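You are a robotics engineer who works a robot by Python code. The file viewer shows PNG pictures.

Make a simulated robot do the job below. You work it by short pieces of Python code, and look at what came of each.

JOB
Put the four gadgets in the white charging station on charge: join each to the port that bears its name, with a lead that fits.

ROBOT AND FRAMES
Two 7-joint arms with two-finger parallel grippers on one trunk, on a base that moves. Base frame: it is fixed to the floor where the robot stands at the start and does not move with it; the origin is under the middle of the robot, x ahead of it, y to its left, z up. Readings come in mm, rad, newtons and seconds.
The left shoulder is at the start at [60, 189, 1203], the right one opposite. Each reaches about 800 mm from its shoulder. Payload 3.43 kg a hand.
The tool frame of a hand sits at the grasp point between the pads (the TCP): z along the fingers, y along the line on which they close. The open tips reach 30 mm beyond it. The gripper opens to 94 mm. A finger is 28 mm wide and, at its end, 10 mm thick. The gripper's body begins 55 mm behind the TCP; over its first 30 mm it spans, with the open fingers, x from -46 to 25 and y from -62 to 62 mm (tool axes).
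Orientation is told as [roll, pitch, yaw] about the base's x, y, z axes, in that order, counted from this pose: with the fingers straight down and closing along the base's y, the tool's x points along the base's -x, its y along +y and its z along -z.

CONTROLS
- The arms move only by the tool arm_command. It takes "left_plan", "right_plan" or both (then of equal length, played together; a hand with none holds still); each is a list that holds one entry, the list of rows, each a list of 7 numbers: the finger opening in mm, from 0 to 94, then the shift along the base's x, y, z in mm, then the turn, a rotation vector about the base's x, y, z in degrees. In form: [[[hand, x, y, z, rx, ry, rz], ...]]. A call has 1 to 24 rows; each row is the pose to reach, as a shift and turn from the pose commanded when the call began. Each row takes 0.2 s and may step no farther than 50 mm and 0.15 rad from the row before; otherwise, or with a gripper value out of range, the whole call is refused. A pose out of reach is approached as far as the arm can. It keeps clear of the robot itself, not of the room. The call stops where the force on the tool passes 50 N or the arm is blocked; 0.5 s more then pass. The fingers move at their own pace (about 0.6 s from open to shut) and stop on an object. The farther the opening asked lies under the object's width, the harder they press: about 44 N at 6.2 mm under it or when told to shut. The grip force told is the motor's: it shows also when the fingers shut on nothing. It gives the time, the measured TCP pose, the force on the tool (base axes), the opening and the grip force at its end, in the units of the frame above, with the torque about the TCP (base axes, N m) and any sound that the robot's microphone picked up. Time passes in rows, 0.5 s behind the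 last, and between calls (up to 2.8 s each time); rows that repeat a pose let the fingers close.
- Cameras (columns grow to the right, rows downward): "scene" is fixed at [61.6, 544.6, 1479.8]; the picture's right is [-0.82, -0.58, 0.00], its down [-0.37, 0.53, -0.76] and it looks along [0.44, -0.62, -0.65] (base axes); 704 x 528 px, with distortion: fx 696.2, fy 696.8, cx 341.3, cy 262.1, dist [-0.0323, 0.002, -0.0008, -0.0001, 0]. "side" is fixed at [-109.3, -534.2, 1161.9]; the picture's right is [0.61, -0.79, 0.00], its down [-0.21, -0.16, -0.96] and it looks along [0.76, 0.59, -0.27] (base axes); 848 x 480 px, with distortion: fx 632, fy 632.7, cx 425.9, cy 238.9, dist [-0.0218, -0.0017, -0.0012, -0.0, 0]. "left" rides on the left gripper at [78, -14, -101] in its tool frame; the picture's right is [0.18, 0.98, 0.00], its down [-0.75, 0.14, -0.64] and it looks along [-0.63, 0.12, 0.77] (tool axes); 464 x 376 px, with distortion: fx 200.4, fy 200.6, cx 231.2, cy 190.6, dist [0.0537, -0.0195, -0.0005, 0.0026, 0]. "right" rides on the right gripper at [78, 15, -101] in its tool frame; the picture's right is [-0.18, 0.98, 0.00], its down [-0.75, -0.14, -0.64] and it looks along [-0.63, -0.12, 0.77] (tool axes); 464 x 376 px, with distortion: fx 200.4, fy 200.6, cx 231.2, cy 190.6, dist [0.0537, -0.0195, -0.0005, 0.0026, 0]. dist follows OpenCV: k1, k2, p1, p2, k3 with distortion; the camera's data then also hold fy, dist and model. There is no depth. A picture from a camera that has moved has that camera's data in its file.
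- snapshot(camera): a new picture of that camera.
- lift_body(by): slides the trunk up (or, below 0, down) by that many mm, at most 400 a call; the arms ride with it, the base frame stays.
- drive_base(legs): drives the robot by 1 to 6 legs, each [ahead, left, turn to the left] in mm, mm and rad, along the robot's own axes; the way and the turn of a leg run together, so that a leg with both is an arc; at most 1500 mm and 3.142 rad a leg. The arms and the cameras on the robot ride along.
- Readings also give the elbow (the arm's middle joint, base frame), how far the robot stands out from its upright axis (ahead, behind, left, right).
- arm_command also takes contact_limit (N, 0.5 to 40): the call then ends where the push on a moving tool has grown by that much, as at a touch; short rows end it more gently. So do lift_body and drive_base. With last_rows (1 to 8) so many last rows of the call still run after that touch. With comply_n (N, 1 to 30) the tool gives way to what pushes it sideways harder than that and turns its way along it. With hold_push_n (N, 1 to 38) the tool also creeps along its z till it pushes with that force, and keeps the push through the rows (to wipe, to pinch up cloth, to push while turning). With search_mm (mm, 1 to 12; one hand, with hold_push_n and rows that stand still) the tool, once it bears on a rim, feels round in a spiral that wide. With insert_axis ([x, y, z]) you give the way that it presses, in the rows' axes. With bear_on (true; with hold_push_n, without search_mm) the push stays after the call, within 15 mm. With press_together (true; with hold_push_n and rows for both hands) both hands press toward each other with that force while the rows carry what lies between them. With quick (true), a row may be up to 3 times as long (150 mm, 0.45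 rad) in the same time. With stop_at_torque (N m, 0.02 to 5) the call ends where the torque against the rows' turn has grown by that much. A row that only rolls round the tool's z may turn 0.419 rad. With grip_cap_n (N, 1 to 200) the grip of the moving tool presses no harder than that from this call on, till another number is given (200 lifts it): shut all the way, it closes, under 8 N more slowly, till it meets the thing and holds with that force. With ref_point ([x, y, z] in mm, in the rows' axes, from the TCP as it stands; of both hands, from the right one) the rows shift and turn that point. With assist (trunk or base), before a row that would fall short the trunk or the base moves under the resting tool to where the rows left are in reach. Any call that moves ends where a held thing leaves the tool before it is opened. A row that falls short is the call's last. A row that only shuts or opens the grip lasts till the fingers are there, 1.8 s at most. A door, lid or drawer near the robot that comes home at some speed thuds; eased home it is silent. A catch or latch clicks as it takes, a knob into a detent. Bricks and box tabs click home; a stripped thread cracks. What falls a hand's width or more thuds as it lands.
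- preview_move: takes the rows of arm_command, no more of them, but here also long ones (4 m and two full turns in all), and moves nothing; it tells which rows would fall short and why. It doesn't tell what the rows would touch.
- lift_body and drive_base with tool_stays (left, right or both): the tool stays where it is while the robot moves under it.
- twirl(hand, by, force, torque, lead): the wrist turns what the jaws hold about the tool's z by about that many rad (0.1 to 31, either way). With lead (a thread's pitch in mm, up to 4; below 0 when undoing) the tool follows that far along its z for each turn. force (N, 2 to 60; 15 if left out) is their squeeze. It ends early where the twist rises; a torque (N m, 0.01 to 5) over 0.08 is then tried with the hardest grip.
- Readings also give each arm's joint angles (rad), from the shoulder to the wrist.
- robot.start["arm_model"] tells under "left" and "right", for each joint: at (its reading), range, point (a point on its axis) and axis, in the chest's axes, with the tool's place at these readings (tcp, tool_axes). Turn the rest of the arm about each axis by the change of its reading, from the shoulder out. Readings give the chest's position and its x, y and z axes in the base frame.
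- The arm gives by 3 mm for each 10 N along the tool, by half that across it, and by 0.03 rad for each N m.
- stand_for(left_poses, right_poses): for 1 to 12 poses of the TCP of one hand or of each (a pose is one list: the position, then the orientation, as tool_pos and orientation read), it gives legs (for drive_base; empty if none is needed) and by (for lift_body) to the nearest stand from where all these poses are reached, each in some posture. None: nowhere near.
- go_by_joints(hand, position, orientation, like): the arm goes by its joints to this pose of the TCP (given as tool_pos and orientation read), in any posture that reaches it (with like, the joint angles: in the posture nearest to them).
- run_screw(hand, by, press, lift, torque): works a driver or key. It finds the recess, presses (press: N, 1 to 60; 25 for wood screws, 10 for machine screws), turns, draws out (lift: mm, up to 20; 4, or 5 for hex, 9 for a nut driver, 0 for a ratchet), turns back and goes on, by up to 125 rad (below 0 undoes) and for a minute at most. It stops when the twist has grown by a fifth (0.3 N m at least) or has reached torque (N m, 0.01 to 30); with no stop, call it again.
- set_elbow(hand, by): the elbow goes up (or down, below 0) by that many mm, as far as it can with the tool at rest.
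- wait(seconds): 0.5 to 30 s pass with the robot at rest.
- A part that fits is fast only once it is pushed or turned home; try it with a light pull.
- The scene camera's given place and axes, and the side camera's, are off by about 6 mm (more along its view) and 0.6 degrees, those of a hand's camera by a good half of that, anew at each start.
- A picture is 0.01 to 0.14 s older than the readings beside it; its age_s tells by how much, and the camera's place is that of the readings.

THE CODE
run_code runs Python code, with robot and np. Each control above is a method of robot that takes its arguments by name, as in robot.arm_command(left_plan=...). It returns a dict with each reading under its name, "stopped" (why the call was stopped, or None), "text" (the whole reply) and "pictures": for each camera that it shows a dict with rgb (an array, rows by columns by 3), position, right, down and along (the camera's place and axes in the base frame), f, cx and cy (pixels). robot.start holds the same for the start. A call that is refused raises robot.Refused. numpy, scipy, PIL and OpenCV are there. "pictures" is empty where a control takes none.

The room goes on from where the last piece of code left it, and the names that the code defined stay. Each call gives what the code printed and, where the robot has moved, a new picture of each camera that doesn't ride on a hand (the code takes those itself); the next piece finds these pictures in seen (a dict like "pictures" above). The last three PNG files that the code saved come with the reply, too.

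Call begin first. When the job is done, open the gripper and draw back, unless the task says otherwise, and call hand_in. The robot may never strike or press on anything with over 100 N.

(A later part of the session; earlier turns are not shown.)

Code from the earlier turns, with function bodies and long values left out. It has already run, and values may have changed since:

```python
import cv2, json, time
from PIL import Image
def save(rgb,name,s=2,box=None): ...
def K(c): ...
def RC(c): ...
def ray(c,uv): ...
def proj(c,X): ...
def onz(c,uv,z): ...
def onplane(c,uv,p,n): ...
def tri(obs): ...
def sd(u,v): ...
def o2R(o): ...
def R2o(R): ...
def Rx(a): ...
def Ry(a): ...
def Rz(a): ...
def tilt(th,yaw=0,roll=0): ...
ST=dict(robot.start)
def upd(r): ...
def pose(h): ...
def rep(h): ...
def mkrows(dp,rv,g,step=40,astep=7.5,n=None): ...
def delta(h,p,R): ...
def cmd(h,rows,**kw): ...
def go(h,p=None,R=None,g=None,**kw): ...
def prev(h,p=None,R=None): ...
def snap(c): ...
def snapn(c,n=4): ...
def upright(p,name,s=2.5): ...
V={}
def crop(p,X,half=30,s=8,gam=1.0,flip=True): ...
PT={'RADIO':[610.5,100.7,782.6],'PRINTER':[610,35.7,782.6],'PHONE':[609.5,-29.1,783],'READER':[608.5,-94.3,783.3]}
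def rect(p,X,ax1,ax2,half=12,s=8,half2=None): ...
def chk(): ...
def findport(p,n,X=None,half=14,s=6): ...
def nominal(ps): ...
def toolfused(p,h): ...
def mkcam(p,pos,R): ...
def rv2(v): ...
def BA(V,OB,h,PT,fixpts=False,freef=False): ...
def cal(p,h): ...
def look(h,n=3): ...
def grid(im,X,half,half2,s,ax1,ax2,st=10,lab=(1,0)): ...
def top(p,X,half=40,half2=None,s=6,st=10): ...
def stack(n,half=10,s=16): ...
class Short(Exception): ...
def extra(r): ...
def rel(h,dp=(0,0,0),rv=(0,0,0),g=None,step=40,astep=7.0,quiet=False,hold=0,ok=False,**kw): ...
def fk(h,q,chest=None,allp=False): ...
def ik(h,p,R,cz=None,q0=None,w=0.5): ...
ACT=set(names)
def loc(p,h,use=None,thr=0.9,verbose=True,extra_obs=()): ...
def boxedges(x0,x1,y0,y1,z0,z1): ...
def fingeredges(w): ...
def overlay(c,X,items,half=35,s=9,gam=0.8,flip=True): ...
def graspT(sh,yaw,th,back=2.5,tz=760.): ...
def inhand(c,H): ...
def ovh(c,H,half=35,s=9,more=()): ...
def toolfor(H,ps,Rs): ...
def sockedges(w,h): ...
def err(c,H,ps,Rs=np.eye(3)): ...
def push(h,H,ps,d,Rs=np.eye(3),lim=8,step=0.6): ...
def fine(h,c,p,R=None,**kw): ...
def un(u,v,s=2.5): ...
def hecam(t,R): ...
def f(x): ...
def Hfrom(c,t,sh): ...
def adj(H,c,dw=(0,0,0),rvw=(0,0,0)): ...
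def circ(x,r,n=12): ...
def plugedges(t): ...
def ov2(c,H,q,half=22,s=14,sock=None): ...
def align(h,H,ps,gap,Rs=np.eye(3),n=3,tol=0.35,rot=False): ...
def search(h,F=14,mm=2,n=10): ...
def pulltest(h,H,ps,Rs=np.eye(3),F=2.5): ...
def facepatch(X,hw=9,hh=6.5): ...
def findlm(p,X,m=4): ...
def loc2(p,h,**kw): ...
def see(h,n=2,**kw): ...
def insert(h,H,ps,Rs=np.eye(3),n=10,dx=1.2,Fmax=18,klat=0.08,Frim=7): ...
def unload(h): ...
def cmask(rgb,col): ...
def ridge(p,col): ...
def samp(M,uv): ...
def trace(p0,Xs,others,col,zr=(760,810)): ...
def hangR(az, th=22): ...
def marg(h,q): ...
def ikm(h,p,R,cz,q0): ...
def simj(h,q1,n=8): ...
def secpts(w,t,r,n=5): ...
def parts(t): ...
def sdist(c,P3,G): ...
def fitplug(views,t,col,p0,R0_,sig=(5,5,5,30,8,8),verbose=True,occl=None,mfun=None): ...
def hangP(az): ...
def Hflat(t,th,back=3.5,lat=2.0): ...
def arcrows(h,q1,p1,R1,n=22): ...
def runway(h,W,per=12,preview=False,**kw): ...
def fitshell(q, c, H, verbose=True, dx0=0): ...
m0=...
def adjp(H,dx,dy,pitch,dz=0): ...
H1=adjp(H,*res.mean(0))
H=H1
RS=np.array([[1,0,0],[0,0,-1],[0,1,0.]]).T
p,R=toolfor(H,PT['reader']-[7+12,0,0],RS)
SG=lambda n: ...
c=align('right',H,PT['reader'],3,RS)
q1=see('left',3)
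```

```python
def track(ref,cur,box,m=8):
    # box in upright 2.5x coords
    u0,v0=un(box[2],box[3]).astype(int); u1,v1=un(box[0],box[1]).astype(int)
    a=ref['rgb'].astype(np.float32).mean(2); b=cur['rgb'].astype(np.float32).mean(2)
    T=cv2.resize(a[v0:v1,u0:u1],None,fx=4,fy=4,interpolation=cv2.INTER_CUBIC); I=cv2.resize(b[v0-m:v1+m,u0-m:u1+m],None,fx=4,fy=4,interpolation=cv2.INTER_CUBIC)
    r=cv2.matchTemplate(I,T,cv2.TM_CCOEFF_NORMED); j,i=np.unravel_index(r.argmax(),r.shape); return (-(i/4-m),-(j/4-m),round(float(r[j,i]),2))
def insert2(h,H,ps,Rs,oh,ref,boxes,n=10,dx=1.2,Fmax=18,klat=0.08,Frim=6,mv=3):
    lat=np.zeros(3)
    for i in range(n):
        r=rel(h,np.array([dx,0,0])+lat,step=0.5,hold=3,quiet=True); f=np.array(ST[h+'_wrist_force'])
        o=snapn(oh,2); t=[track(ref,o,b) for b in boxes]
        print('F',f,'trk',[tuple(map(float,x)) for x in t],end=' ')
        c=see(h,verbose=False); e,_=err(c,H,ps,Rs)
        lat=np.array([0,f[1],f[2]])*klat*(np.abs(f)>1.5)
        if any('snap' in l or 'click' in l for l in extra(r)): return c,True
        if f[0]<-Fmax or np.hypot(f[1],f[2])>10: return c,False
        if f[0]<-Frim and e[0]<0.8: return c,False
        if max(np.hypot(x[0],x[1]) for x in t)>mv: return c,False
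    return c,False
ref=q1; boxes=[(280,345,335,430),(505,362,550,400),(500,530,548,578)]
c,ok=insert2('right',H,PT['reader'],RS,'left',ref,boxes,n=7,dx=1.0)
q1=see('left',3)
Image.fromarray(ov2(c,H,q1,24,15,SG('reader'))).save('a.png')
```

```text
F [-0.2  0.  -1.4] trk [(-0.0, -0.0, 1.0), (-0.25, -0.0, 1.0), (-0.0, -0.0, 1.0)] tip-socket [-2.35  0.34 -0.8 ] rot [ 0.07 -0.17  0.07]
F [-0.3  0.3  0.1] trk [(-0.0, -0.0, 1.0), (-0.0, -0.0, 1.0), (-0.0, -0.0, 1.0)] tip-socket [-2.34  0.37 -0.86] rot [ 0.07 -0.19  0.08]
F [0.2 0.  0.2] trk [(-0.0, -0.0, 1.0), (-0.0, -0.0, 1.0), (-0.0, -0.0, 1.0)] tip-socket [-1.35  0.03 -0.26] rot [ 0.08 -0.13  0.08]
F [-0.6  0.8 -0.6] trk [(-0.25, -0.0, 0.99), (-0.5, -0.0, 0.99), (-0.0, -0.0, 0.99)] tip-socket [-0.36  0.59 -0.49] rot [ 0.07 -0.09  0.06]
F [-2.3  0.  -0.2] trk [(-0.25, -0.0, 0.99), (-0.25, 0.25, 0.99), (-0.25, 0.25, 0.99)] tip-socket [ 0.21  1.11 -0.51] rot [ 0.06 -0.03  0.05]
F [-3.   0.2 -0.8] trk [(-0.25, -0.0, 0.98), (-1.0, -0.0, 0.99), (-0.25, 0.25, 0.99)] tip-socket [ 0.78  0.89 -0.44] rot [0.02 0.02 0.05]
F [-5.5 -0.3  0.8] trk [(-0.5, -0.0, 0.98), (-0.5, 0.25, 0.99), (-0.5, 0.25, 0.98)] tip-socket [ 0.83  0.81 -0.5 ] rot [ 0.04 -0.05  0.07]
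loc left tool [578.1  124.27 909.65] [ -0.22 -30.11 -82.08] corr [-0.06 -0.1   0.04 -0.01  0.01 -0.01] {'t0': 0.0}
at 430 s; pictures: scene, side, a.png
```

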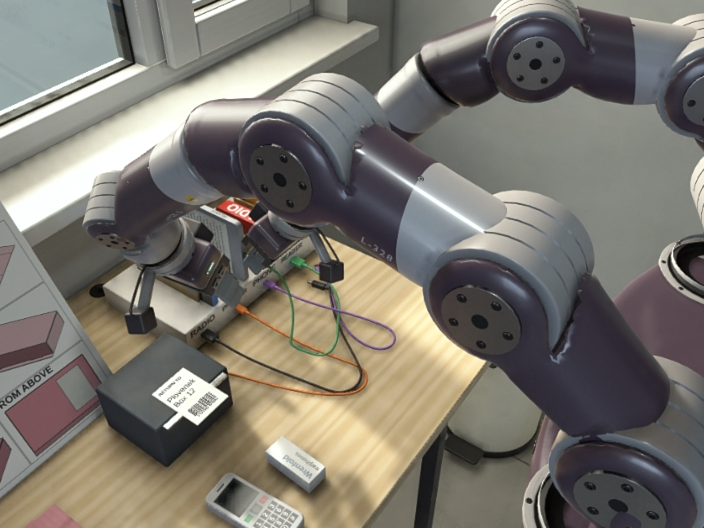

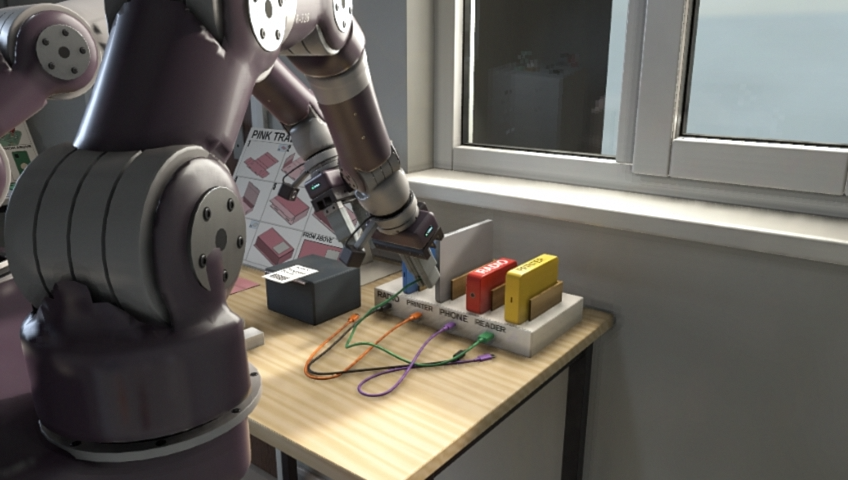

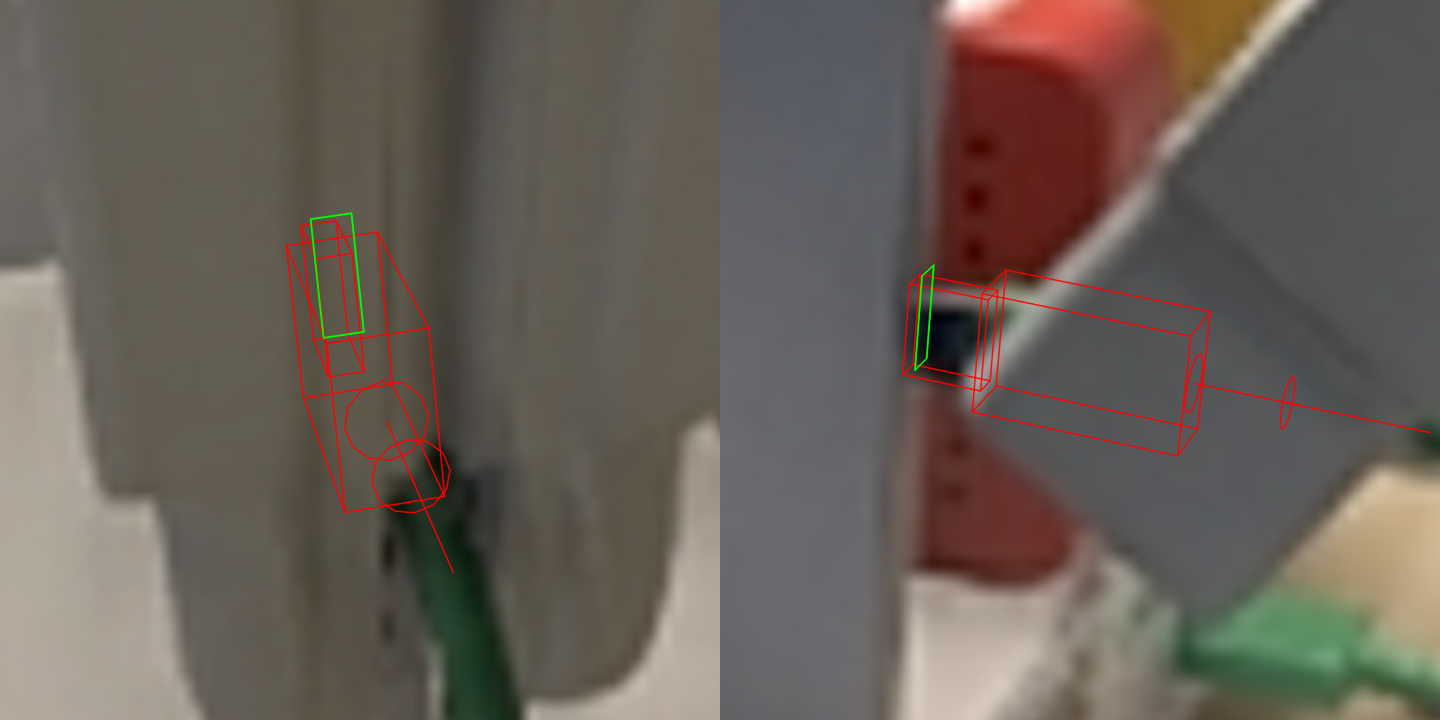

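```python
def lowview(c,n,z=825): return grid(rect(c,[PT[n][0],PT[n][1],z],[0,-1,0],[0,0,-1],15,10,25),[0,0,z],15,25,10,[0,-1,0],[0,0,-1],5,(1,2))
cA=c
rel('right',[-3.0,-0.5,0.3],hold=2,quiet=True)
PS=PT['reader']+[0.5,0,0]
c=align('right',H,PS,0.8,RS,n=4,tol=0.3); print(ST['right_wrist_force'])
Image.fromarray(np.hstack([lowview(x,'reader') for x in (V['c7'],m0,cA,c)])).save('b.png')
```

```text
tip-socket [-0.02 -0.05 -0.47] rot [ 0.07 -0.12  0.07]
tip-socket [-1.06  0.21 -0.47] rot [ 0.07 -0.14  0.07]
tip-socket [-2.26  0.58  0.42] rot [ 0.07 -0.12  0.06]
tip-socket [-1.09 -1.01 -0.01] rot [ 0.07 -0.08  0.08]
tip-socket [-0.7   0.23 -0.36] rot [ 0.06 -0.04  0.07]
[-1.3, -0.6, 0.1]
at 433 s; pictures: scene, side, b.png
```

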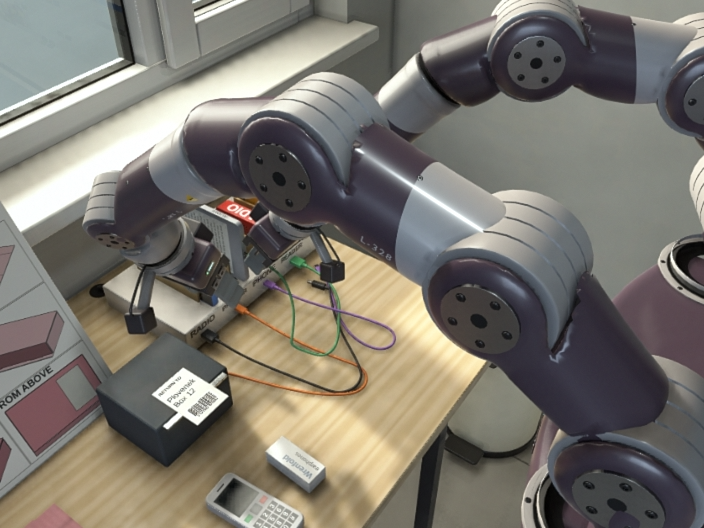

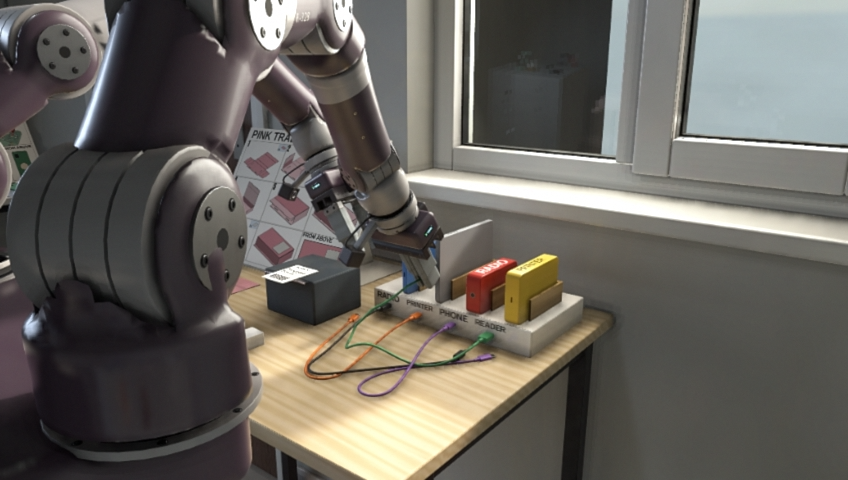

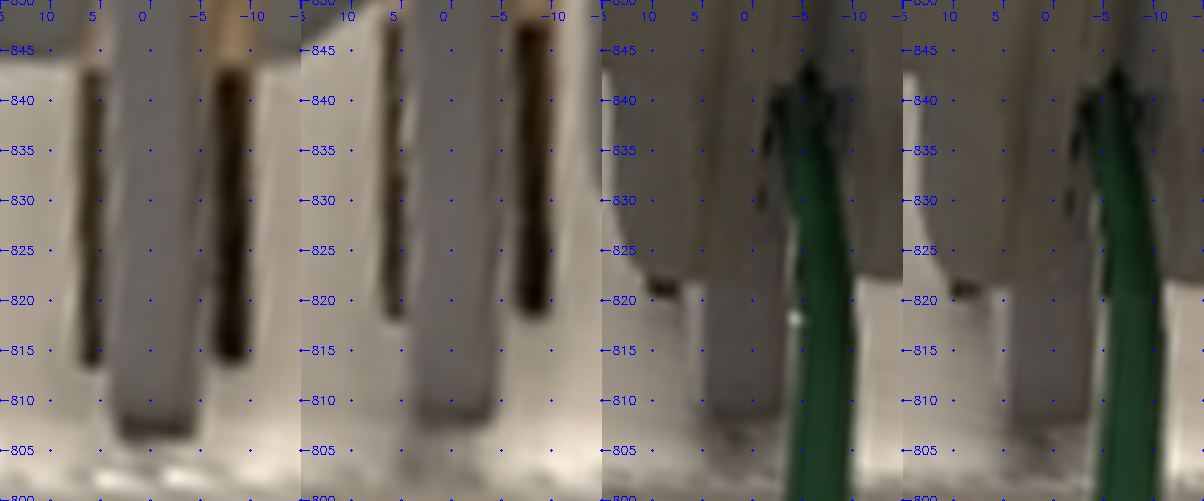

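```python
c,ok=insert2('right',H,PS,RS,'left',ref,boxes,n=10,dx=1.1,Frim=10)
q1=see('left',3)
Image.fromarray(ov2(c,H,q1,24,15,SG('reader'))).save('a.png')
upright(q1,'c.png')
```

```text
F [-0.4  0.  -1.6] trk [(-0.0, -0.0, 1.0), (0.25, -0.0, 1.0), (-0.0, -0.0, 0.99)] tip-socket [ 0.01 -0.47 -0.42] rot [ 0.07 -0.09  0.08]
F [-4.5  0.2 -0.5] trk [(-0.25, -0.0, 0.99), (-0.75, -0.75, 0.97), (-0.0, -0.25, 0.98)] tip-socket [ 0.4  -0.11  0.54] rot [-0.    0.02  0.04]
F [-6.9  0.3  0.3] trk [(-0.25, -0.0, 0.99), (-0.25, -0.25, 0.99), (-0.0, -0.25, 0.99)] tip-socket [ 0.92 -0.64  0.4 ] rot [-0.03  0.12  0.03]
F [-5.5  0.9  0.6] trk [(-0.25, -0.0, 0.99), (-0.0, -0.25, 0.98), (-0.0, -0.25, 0.98)] tip-socket [ 1.28 -0.43  0.94] rot [-0.02  0.14  0.03]
F [-10.5   0.1   0.9] trk [(-0.25, 0.25, 0.98), (-0.75, -0.0, 0.99), (-0.25, -0.0, 0.99)] tip-socket [ 1.78 -0.73  0.41] rot [-0.03  0.19  0.03]
F [-11.4   0.1   2.1] trk [(-0.5, 0.25, 0.97), (-0.5, 0.25, 0.99), (-0.5, -0.0, 0.99)] tip-socket [ 2.52 -0.35  0.32] rot [-0.03  0.14  0.01]
F [-11.8   0.9   1.5] trk [(-0.5, 0.25, 0.97), (-1.0, 0.25, 0.98), (-0.75, 0.5, 0.98)] tip-socket [2.91 0.28 0.36] rot [-0.06  0.31  0.02]
F [-15.7   0.1   1.9] trk [(-0.5, 0.5, 0.97), (-1.0, 0.25, 0.98), (-0.75, 0.25, 0.99)] tip-socket [ 3.56 -0.18  0.35] rot [-0.1   0.42  0.02]
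F [-16.4  -0.4   1.9] trk [(-0.5, 0.5, 0.97), (-1.0, 0.25, 0.98), (-0.75, 0.25, 0.98)] tip-socket [ 3.62 -0.2   0.35] rot [-0.1   0.43  0.02]
  >> ['heard: snap']
F [-11.    0.4   0.8] trk [(-0.25, 0.25, 0.97), (-0.75, 0.25, 0.99), (-0.5, 0.25, 0.98)] tip-socket [7.   0.11 0.23] rot [-0.03  0.18  0.05]
loc left tool [578.13 123.66 909.06] [ -0.15 -30.11 -82.13] corr [ 0.34 -0.16  0.26 -0.02 -0.06 -0.01] {'t0': 0.0}
at 446 s; pictures: scene, side, a.png, c.png
```

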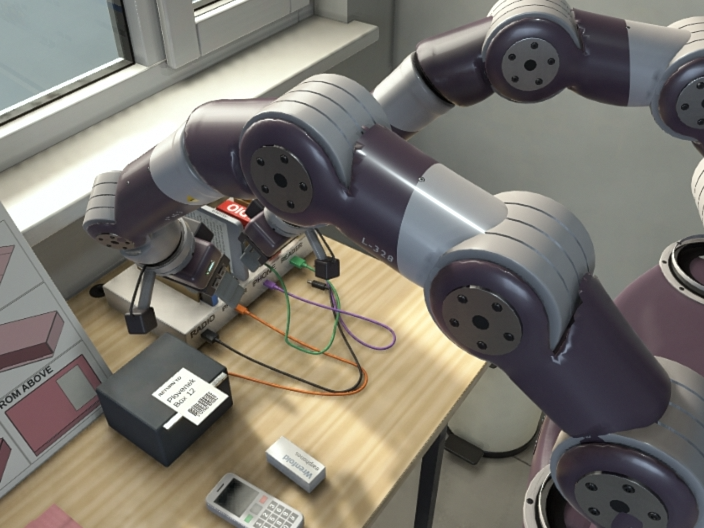

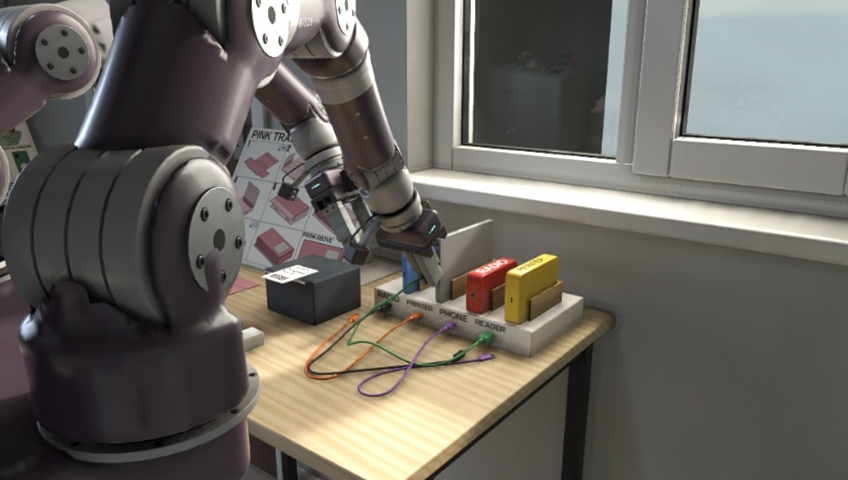

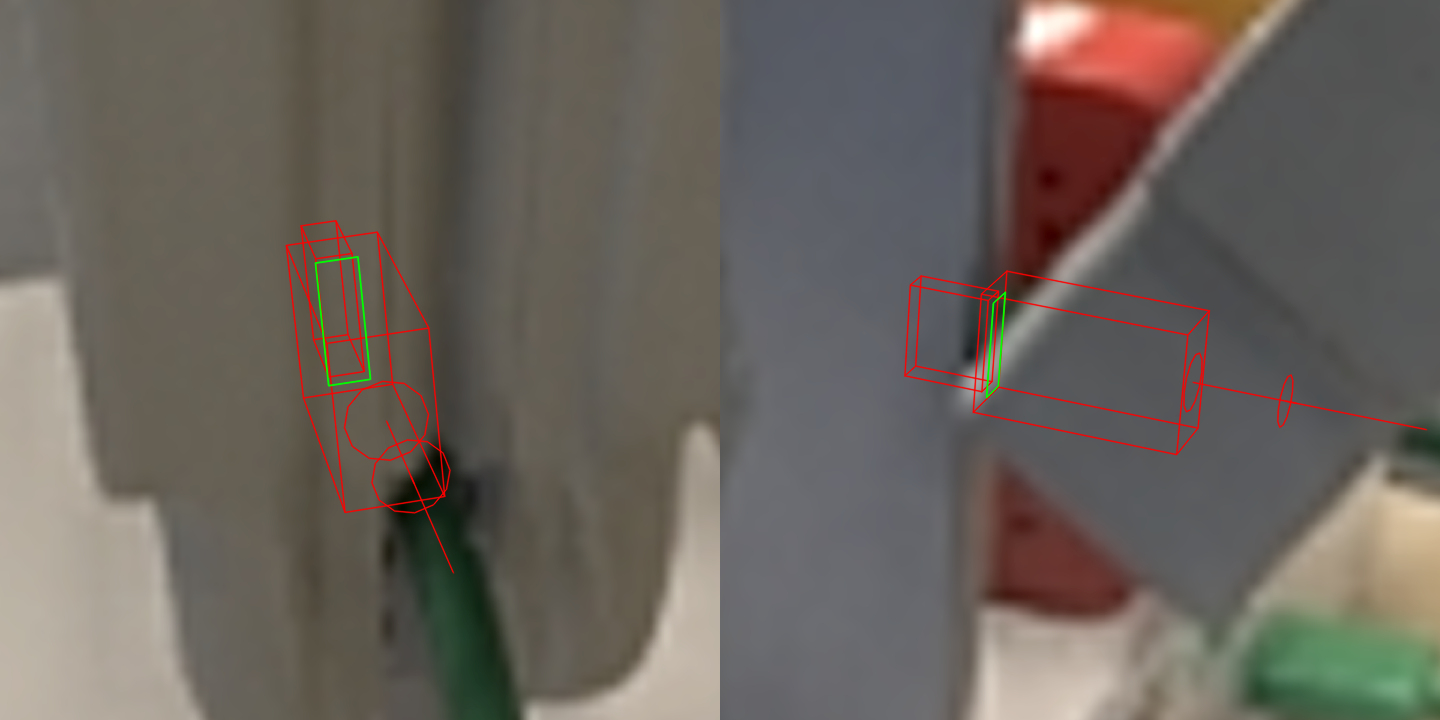

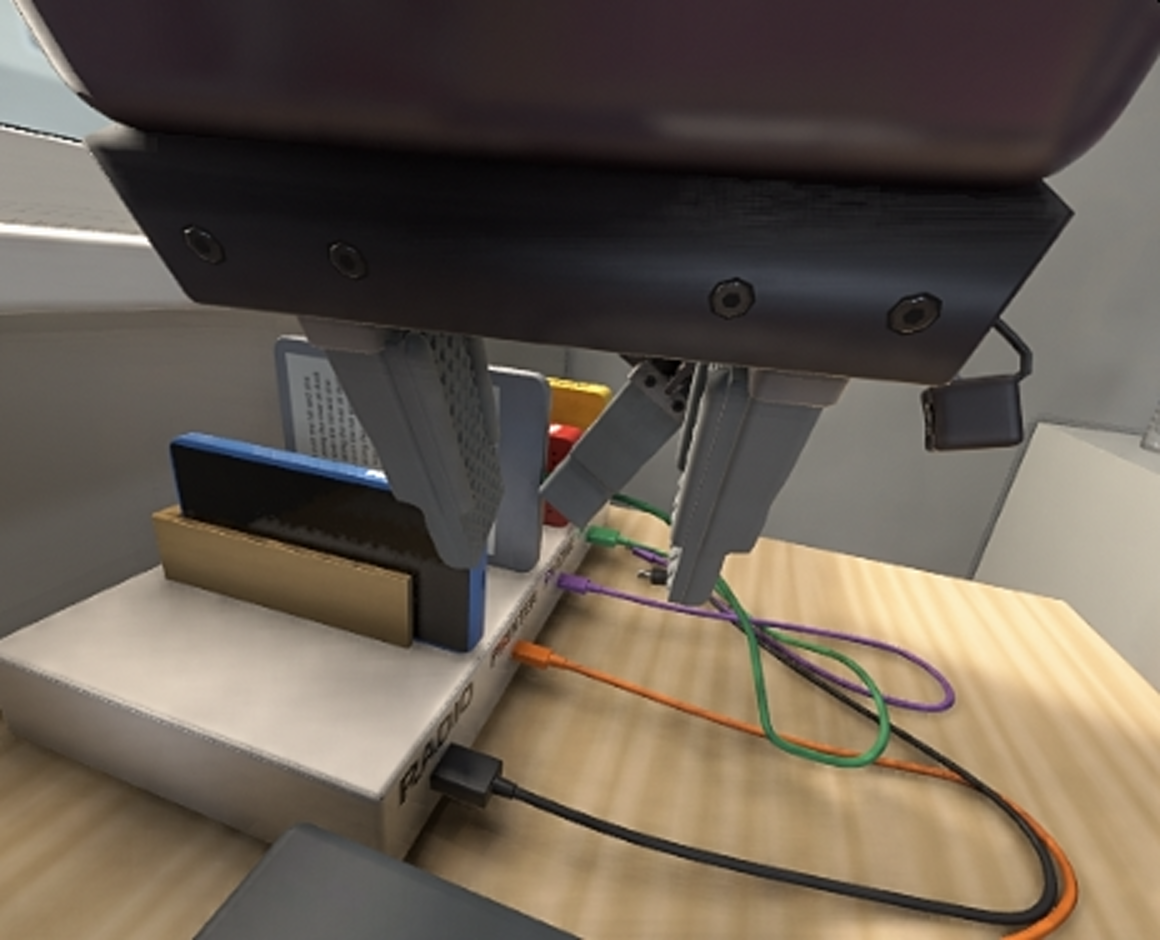

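```python
c,_=insert2('right',H,PS,RS,'left',ref,boxes,n=5,dx=1.1,Frim=10,Fmax=18)
def unload(h,lim=-2.0):
    for i in range(14):
        f=np.array(ST[h+'_wrist_force'])
        if f[0]>lim: break
        rel(h,[-1.5 if f[0]<-6 else -0.6,0,0],hold=3,quiet=True)
    rep(h)
unload('right')
rel('right',g=24,hold=2)
rel('right',[-12,0,25],step=6)
rel('right',[-30,-15,20],g=60,step=12)
c=see('right'); q1=see('left',3)
it=[(plugedges('C'),PS,RS,(255,0,0))]
Image.fromarray(np.hstack([overlay(x,PS-[10,0,0],it,24,13) for x in (c,q1)])).save('a.png')
upright(c,'b.png')
```

```text
F [-10.7  -0.5   2.1] trk [(-0.25, 0.25, 0.97), (-0.5, 0.25, 0.99), (-0.5, 0.25, 0.98)] tip-socket [ 6.99 -0.06  0.26] rot [-0.05  0.19  0.03]
F [-16.7  -0.1   1.3] trk [(-0.75, 0.25, 0.96), (-1.25, -0.0, 0.99), (-1.0, 0.5, 0.98)] tip-socket [7.22 0.29 0.67] rot [-0.07  0.37  0.01]
F [-18.    0.1   1.4] trk [(-0.75, 0.5, 0.96), (-1.0, -0.0, 0.99), (-0.75, -0.0, 0.98)] tip-socket [ 7.32 -0.51  0.93] rot [-0.1   0.43  0.04]
F [-18.9   0.5   2.2] trk [(-0.75, 0.5, 0.95), (-1.5, -0.25, 0.98), (-1.0, 0.25, 0.97)] tip-socket [ 7.4  -0.76  1.12] rot [-0.11  0.47  0.06]
right p [597.5   8.  873. ] o [  0.06 -33.58   0.  ] F [-1.3, -0.5, -0.7] M [0.02, -0.02, 0.0] w 4.5 g 44.0 stop None t 457.3
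right p [598.4   9.  874.1] o [  0.  -33.4   0.4] F [0.4, 0.5, -1.1] M [0.02, -0.01, 0.03] w 24.0 g 0.1 stop None t 458.3
right p [586.8   8.1 896.8] o [  0.   -33.35   0.4 ] F [-0.3, 0.3, 0.5] M [0.0, 0.01, 0.03] w 24.0 g 0.0 stop None t 459.7
right p [556.3  -6.5 917.9] o [  0.   -33.35   0.4 ] F [-0.1, 0.0, -0.1] M [-0.02, 0.02, -0.01] w 59.5 g 0.0 stop None t 461.0
loc right tool [556.43  -5.28 918.26] [  0.08 -33.38   0.4 ] corr [-0.36  1.49 -0.33  0.08 -0.03  0.03] {'printer': 0.06, 'phone': 0.07, 'radio': 0.04, 't0': 0.01, 't2': 0.04, 't3': 0.01, 't4': 0.07, 't5': 0.03, 't6': 0.05, 't7': 0.01, 't8': 0.05, 't9': 0.02, 't10': 0.1, 't11': 0.03}
loc left tool [578.48 123.67 909.  ] [ -0.2  -30.12 -82.06] corr [ 0.21 -0.73  0.31 -0.11  0.01  0.02] {'phone': 0.01, 't0': 0.01}
at 461 s; pictures: scene, side, a.png, b.png
```

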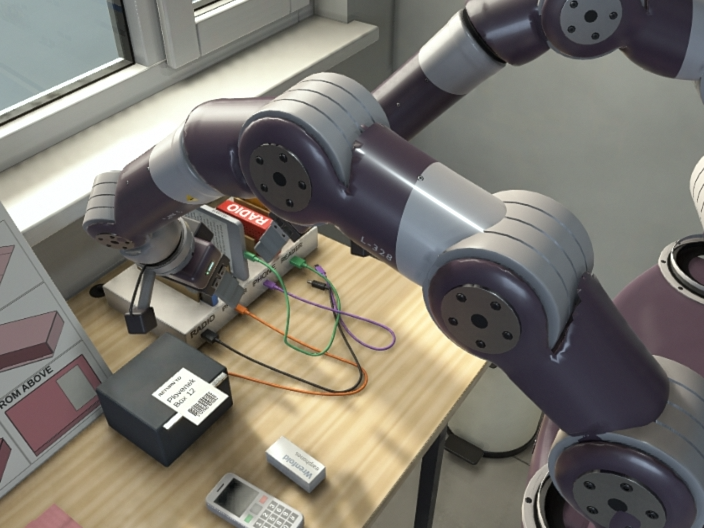

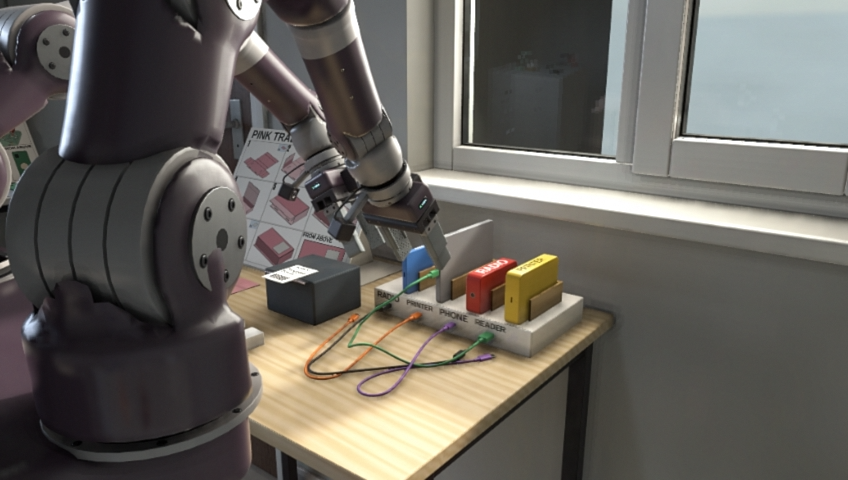

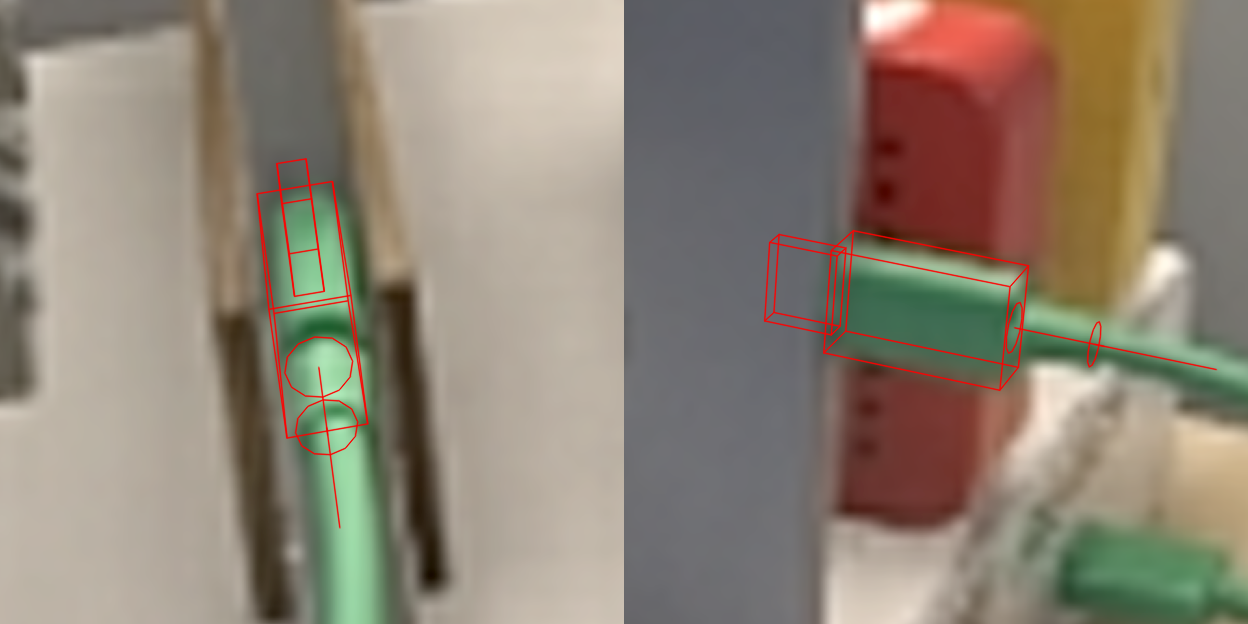

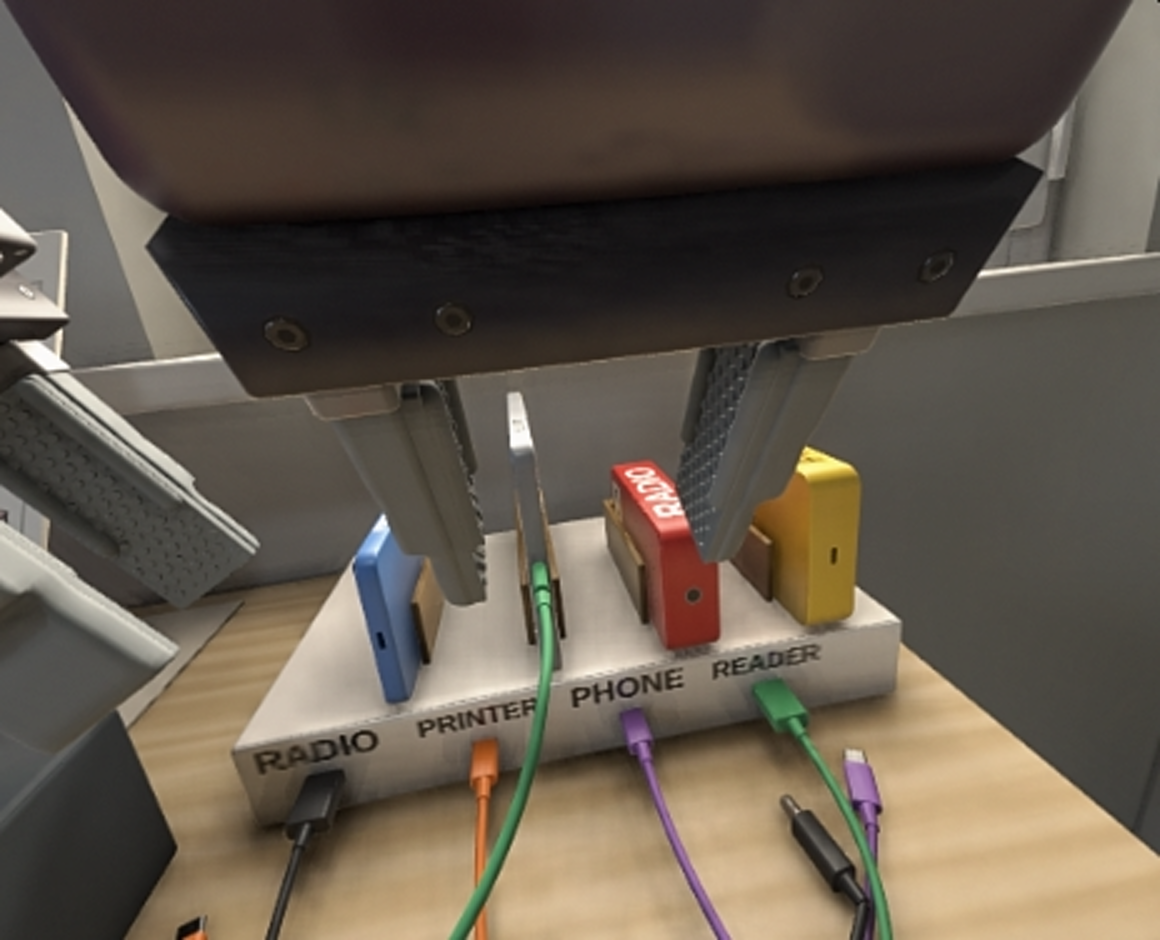

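```python
go('left',[520,170,940],tilt(25,-60),step=20)
go('left',[470,230,970],tilt(18,-10))
go('right',[500,-20,940],tilt(15),g=94)
w1=see('right')
go('right',[470,-90,930],tilt(8,10))
w2=see('right')
upright(w1,'b.png')
Image.fromarray(top(w2,[510,0,765],170,130,4,20)).save('c.png')
```

```text
left p [520.1 171.8 939. ] o [  0.11 -25.1  -59.93] F [0.0, 0.9, -0.1] M [0.02, 0.01, -0.01] w 50.4 g 0.2 stop None t 462.5
left p [469.1 227.9 971. ] o [ -0.11 -17.93 -10.03] F [-0.5, 0.2, -0.4] M [-0.02, 0.01, 0.0] w 50.4 g 0.0 stop None t 464.5
right p [499.9 -19.8 940.5] o [ -0.17 -15.13  -0.17] F [-0.7, 0.5, -0.3] M [-0.01, -0.03, 0.0] w 93.4 g 0.0 stop None t 465.5
loc right tool [498.98 -18.99 940.21] [  0.06 -15.28  -0.04] corr [-0.17  1.66 -0.07  0.16 -0.15  0.19] {'printer': 0.06, 'radio': 0.06, 't0': 0.03, 't1': 0.03, 't10': 0.1}
right p [467.4 -90.  931.4] o [ 0.4  -8.14 10.14] F [-0.5, -0.5, -1.2] M [-0.02, 0.02, -0.01] w 93.4 g 0.0 stop None t 466.5
loc right tool [467.4  -90.17 930.95] [ 0.76 -8.25 10.32] corr [-0.32  0.79 -0.22  0.36 -0.08  0.22] {'printer': 0.11, 'radio': 0.09, 't10': 0.18}
at 467 s; pictures: scene, side, b.png, c.png
```

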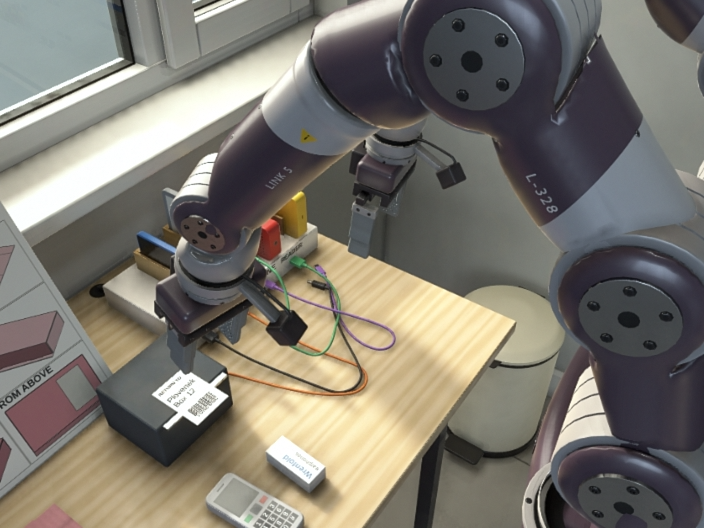

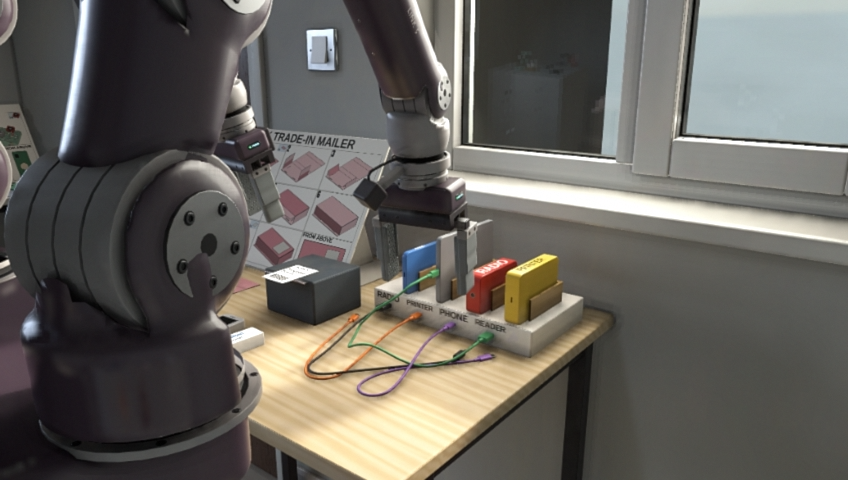

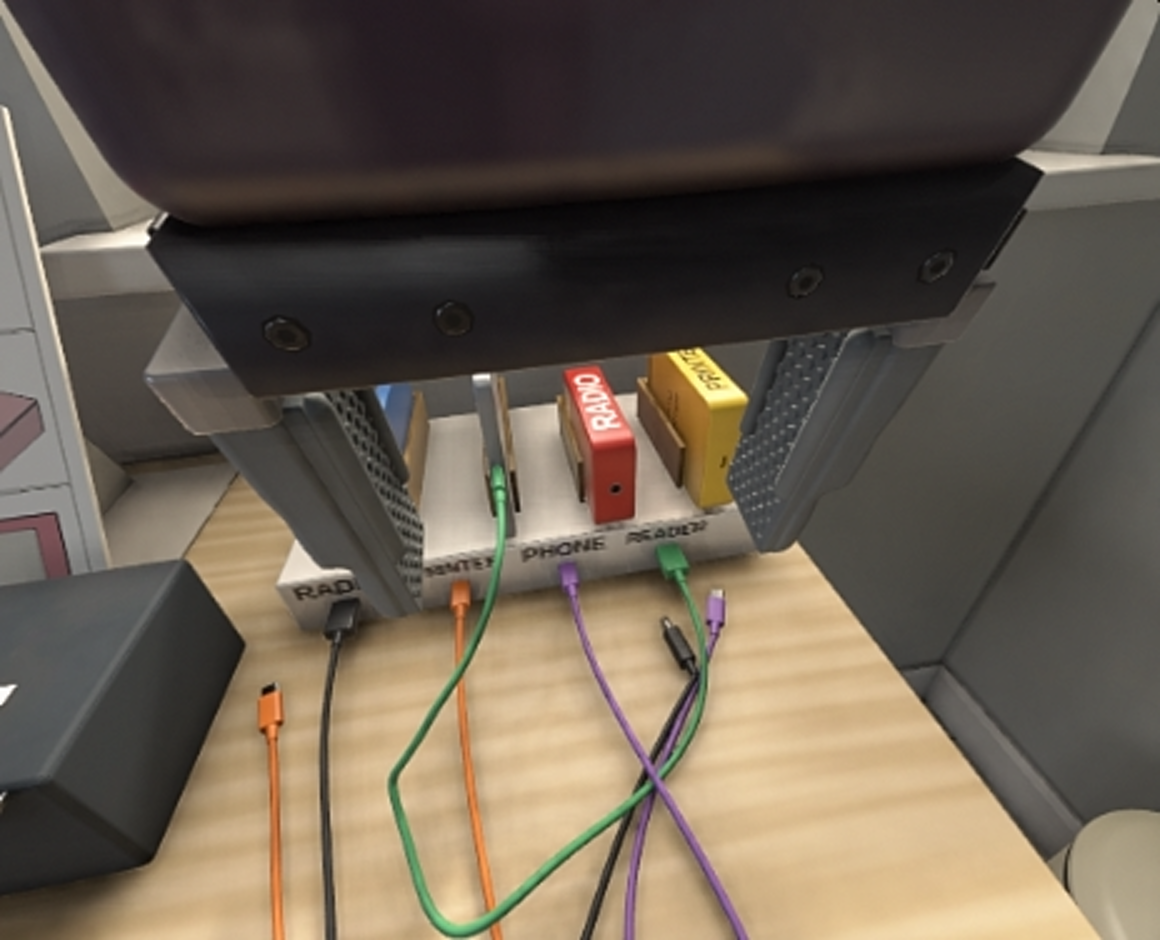

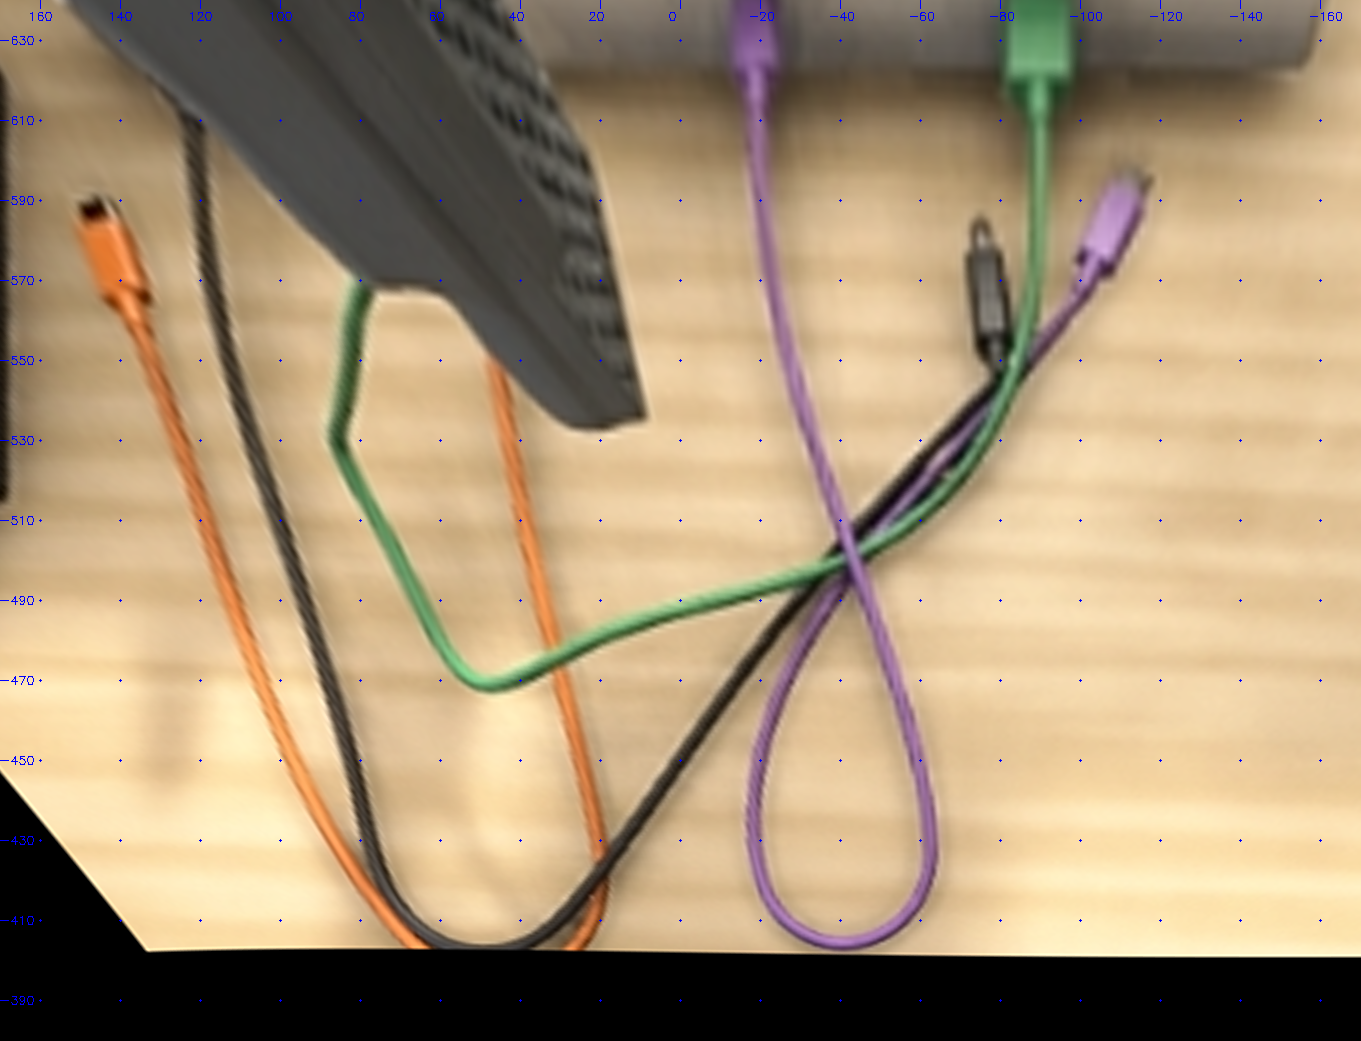

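```python
go('right',[450,-230,940],tilt(15,10))
go('left',[440,70,880],tilt(8,-25),g=30)
k0=see('left')
gp=np.array([452,-1.5,764.]); R=tilt(2,-39)
p=gp-R@[0,0,27]
go('left',p+[0,0,30],R,step=20,g=9)
k1=see('left'); print(ST['left_joint angles'])
cab=trace(w2,[[432,14,765],[442,6,765],[452,-2,765],[462,-10,765],[472,-18,765]],[k0,k1,w1],'black',(759,780))
E=[(cab[i],cab[i+1]) for i in range(len(cab)-1)]
Image.fromarray(np.hstack([overlay(k,gp,[(E,np.zeros(3),np.eye(3),(255,0,0)),(fingeredges(9),p,R,(0,0,255))],50,7) for k in (k0,k1)])).save('a.png')
```

```text
right p [ 452.2 -230.5  939.9] o [ -0.06 -14.95  10.08] F [-0.3, -0.3, -0.8] M [0.01, -0.03, -0.02] w 93.4 g 0.2 stop None t 467.9
left p [441.7  66.7 878.9] o [ -0.17  -7.85 -25.1 ] F [-0.2, -0.4, 0.4] M [-0.02, 0.02, 0.01] w 30.0 g 0.1 stop None t 470.0
loc left tool [442.7   66.99 878.91] [ -0.2   -7.85 -25.09] corr [0. 0. 0. 0. 0. 0.] {}
left p [451.7   2.8 823.1] o [  0.11  -2.29 -38.9 ] F [-0.6, -0.2, 0.4] M [0.02, -0.03, -0.04] w 8.4 g 0.0 stop None t 471.5
loc left tool [451.8    2.91 822.43] [  0.16  -2.19 -38.85] corr [0. 0. 0. 0. 0. 0.] {}
[-0.442, 0.709, 0.298, 1.602, 0.012, 0.494, -0.246]
[431.32  13.49 764.25] [0.29 0.89 0.  ]
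[440.84   6.61 763.5 ] [0.23 0.88 0.  ]
[451.72  -0.64 762.75] [0.4  0.63 0.  ]
[462.28  -8.13 763.5 ] [0.32 0.16 0.67]
[473.51 -16.27 764.  ] [0.52 0.18 0.59]
at 472 s; pictures: scene, side, a.png
```

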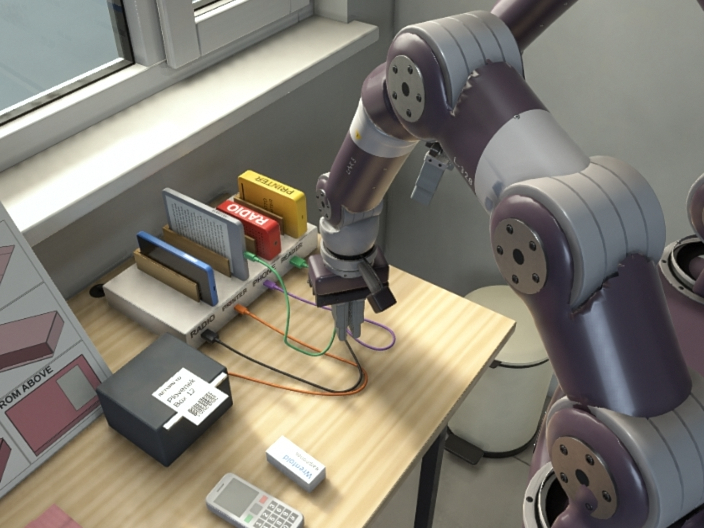

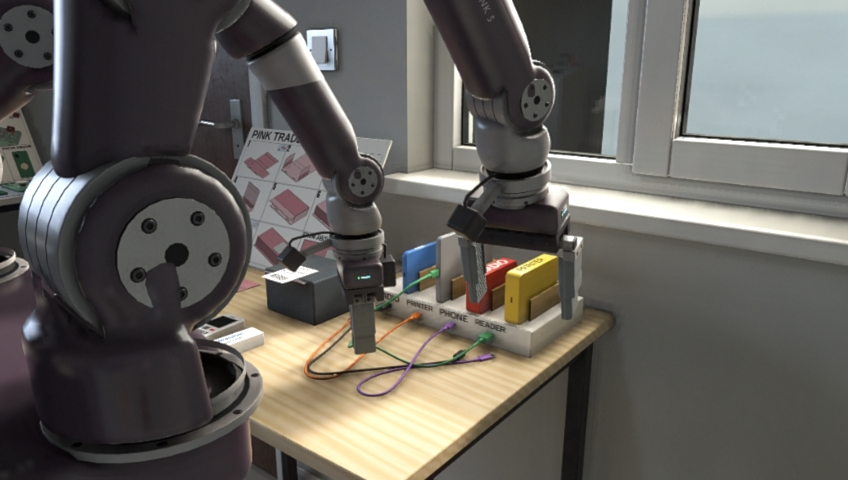

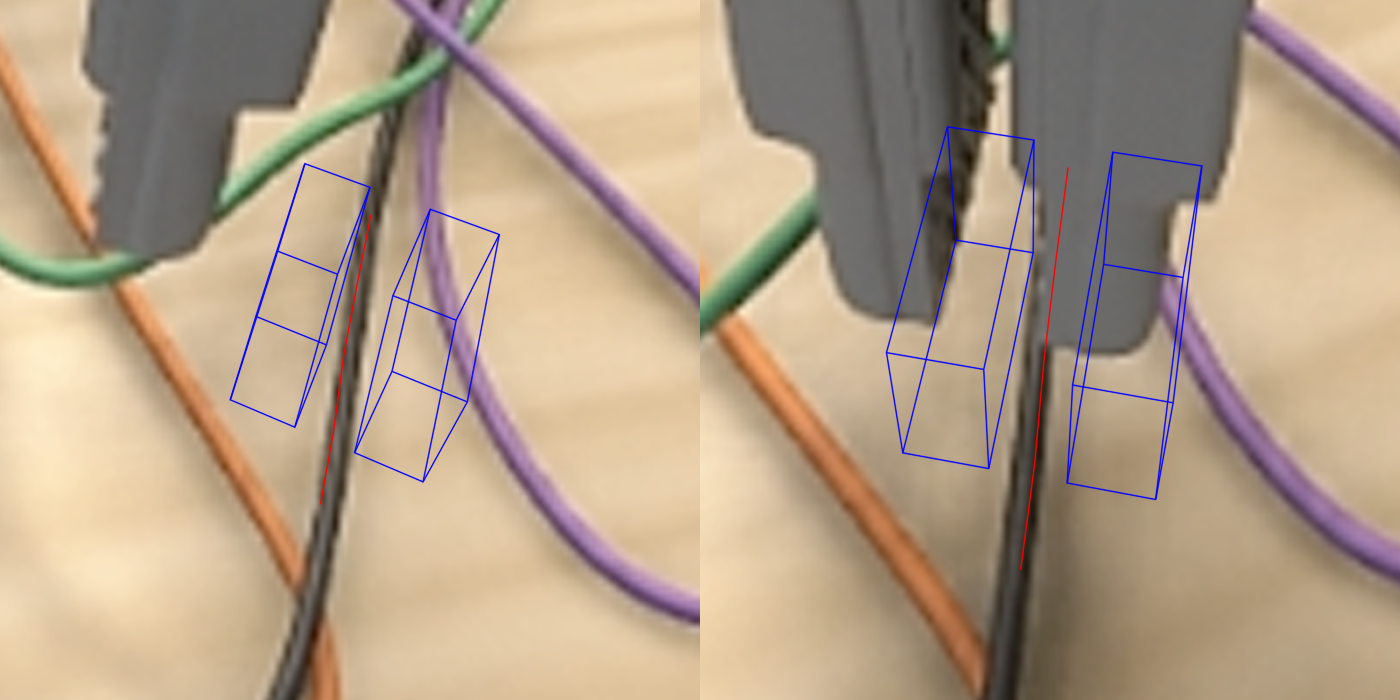

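```python
gp=np.array([449.8,1.0,763.5]); R=tilt(0,-37); p=gp-R@[0,0,27.5]
fine('left',k1,p+[0,0,10],R,step=6)
k2=see('left')
d=p+[0,0,5]-k2['tool'][0]; rel('left',d*[0.7,0.7,1],quiet=True)
rel('left',[0,0,-8],step=0.8,contact_limit=3,ok=True)
k3=see('left')
rel('left',[0,0,0.2],g=0,hold=2)
k4=see('left')
Image.fromarray(np.hstack([overlay(k,gp,[],45,5.5) for k in (k2,k3,k4)])).save('a.png')
```

```text
left p [450.3   0.3 801. ] o [ -0.11   0.17 -37.24] F [0.7, 1.0, 0.1] M [-0.02, -0.03, 0.0] w 8.4 g 0.0 stop None t 472.6
loc left tool [450.05   0.3  800.66] [ -0.08   0.09 -37.18] corr [0. 0. 0. 0. 0. 0.] {}
left p [449.8   0.2 793.3] o [ -0.11   0.06 -37.24] F [-0.4, -0.2, 0.5] M [0.02, 0.02, -0.02] w 8.4 g 0.1 stop stopped in row 8 (left hand): the force on the tool changed by as much as was asked; the commanded pose now lies on the row's line, as far along as the tool got t 475.3
  >> ["stopped in row 8 (left hand): the force on the tool changed by as much as was asked; the commanded pose now lies on the row's line, as far along as the tool got"]
loc left tool [449.68   0.52 793.11] [ -0.08   0.02 -37.25] corr [0. 0. 0. 0. 0. 0.] {}
left p [449.4   0.9 794. ] o [ -0.11   0.06 -37.24] F [0.8, 0.2, 0.9] M [0.0, 0.02, -0.01] w 2.0 g 44.3 stop None t 476.2
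loc left tool [450.02   0.81 793.62] [ -0.02   0.09 -37.23] corr [0. 0. 0. 0. 0. 0.] {}
at 476 s; pictures: scene, side, a.png
```

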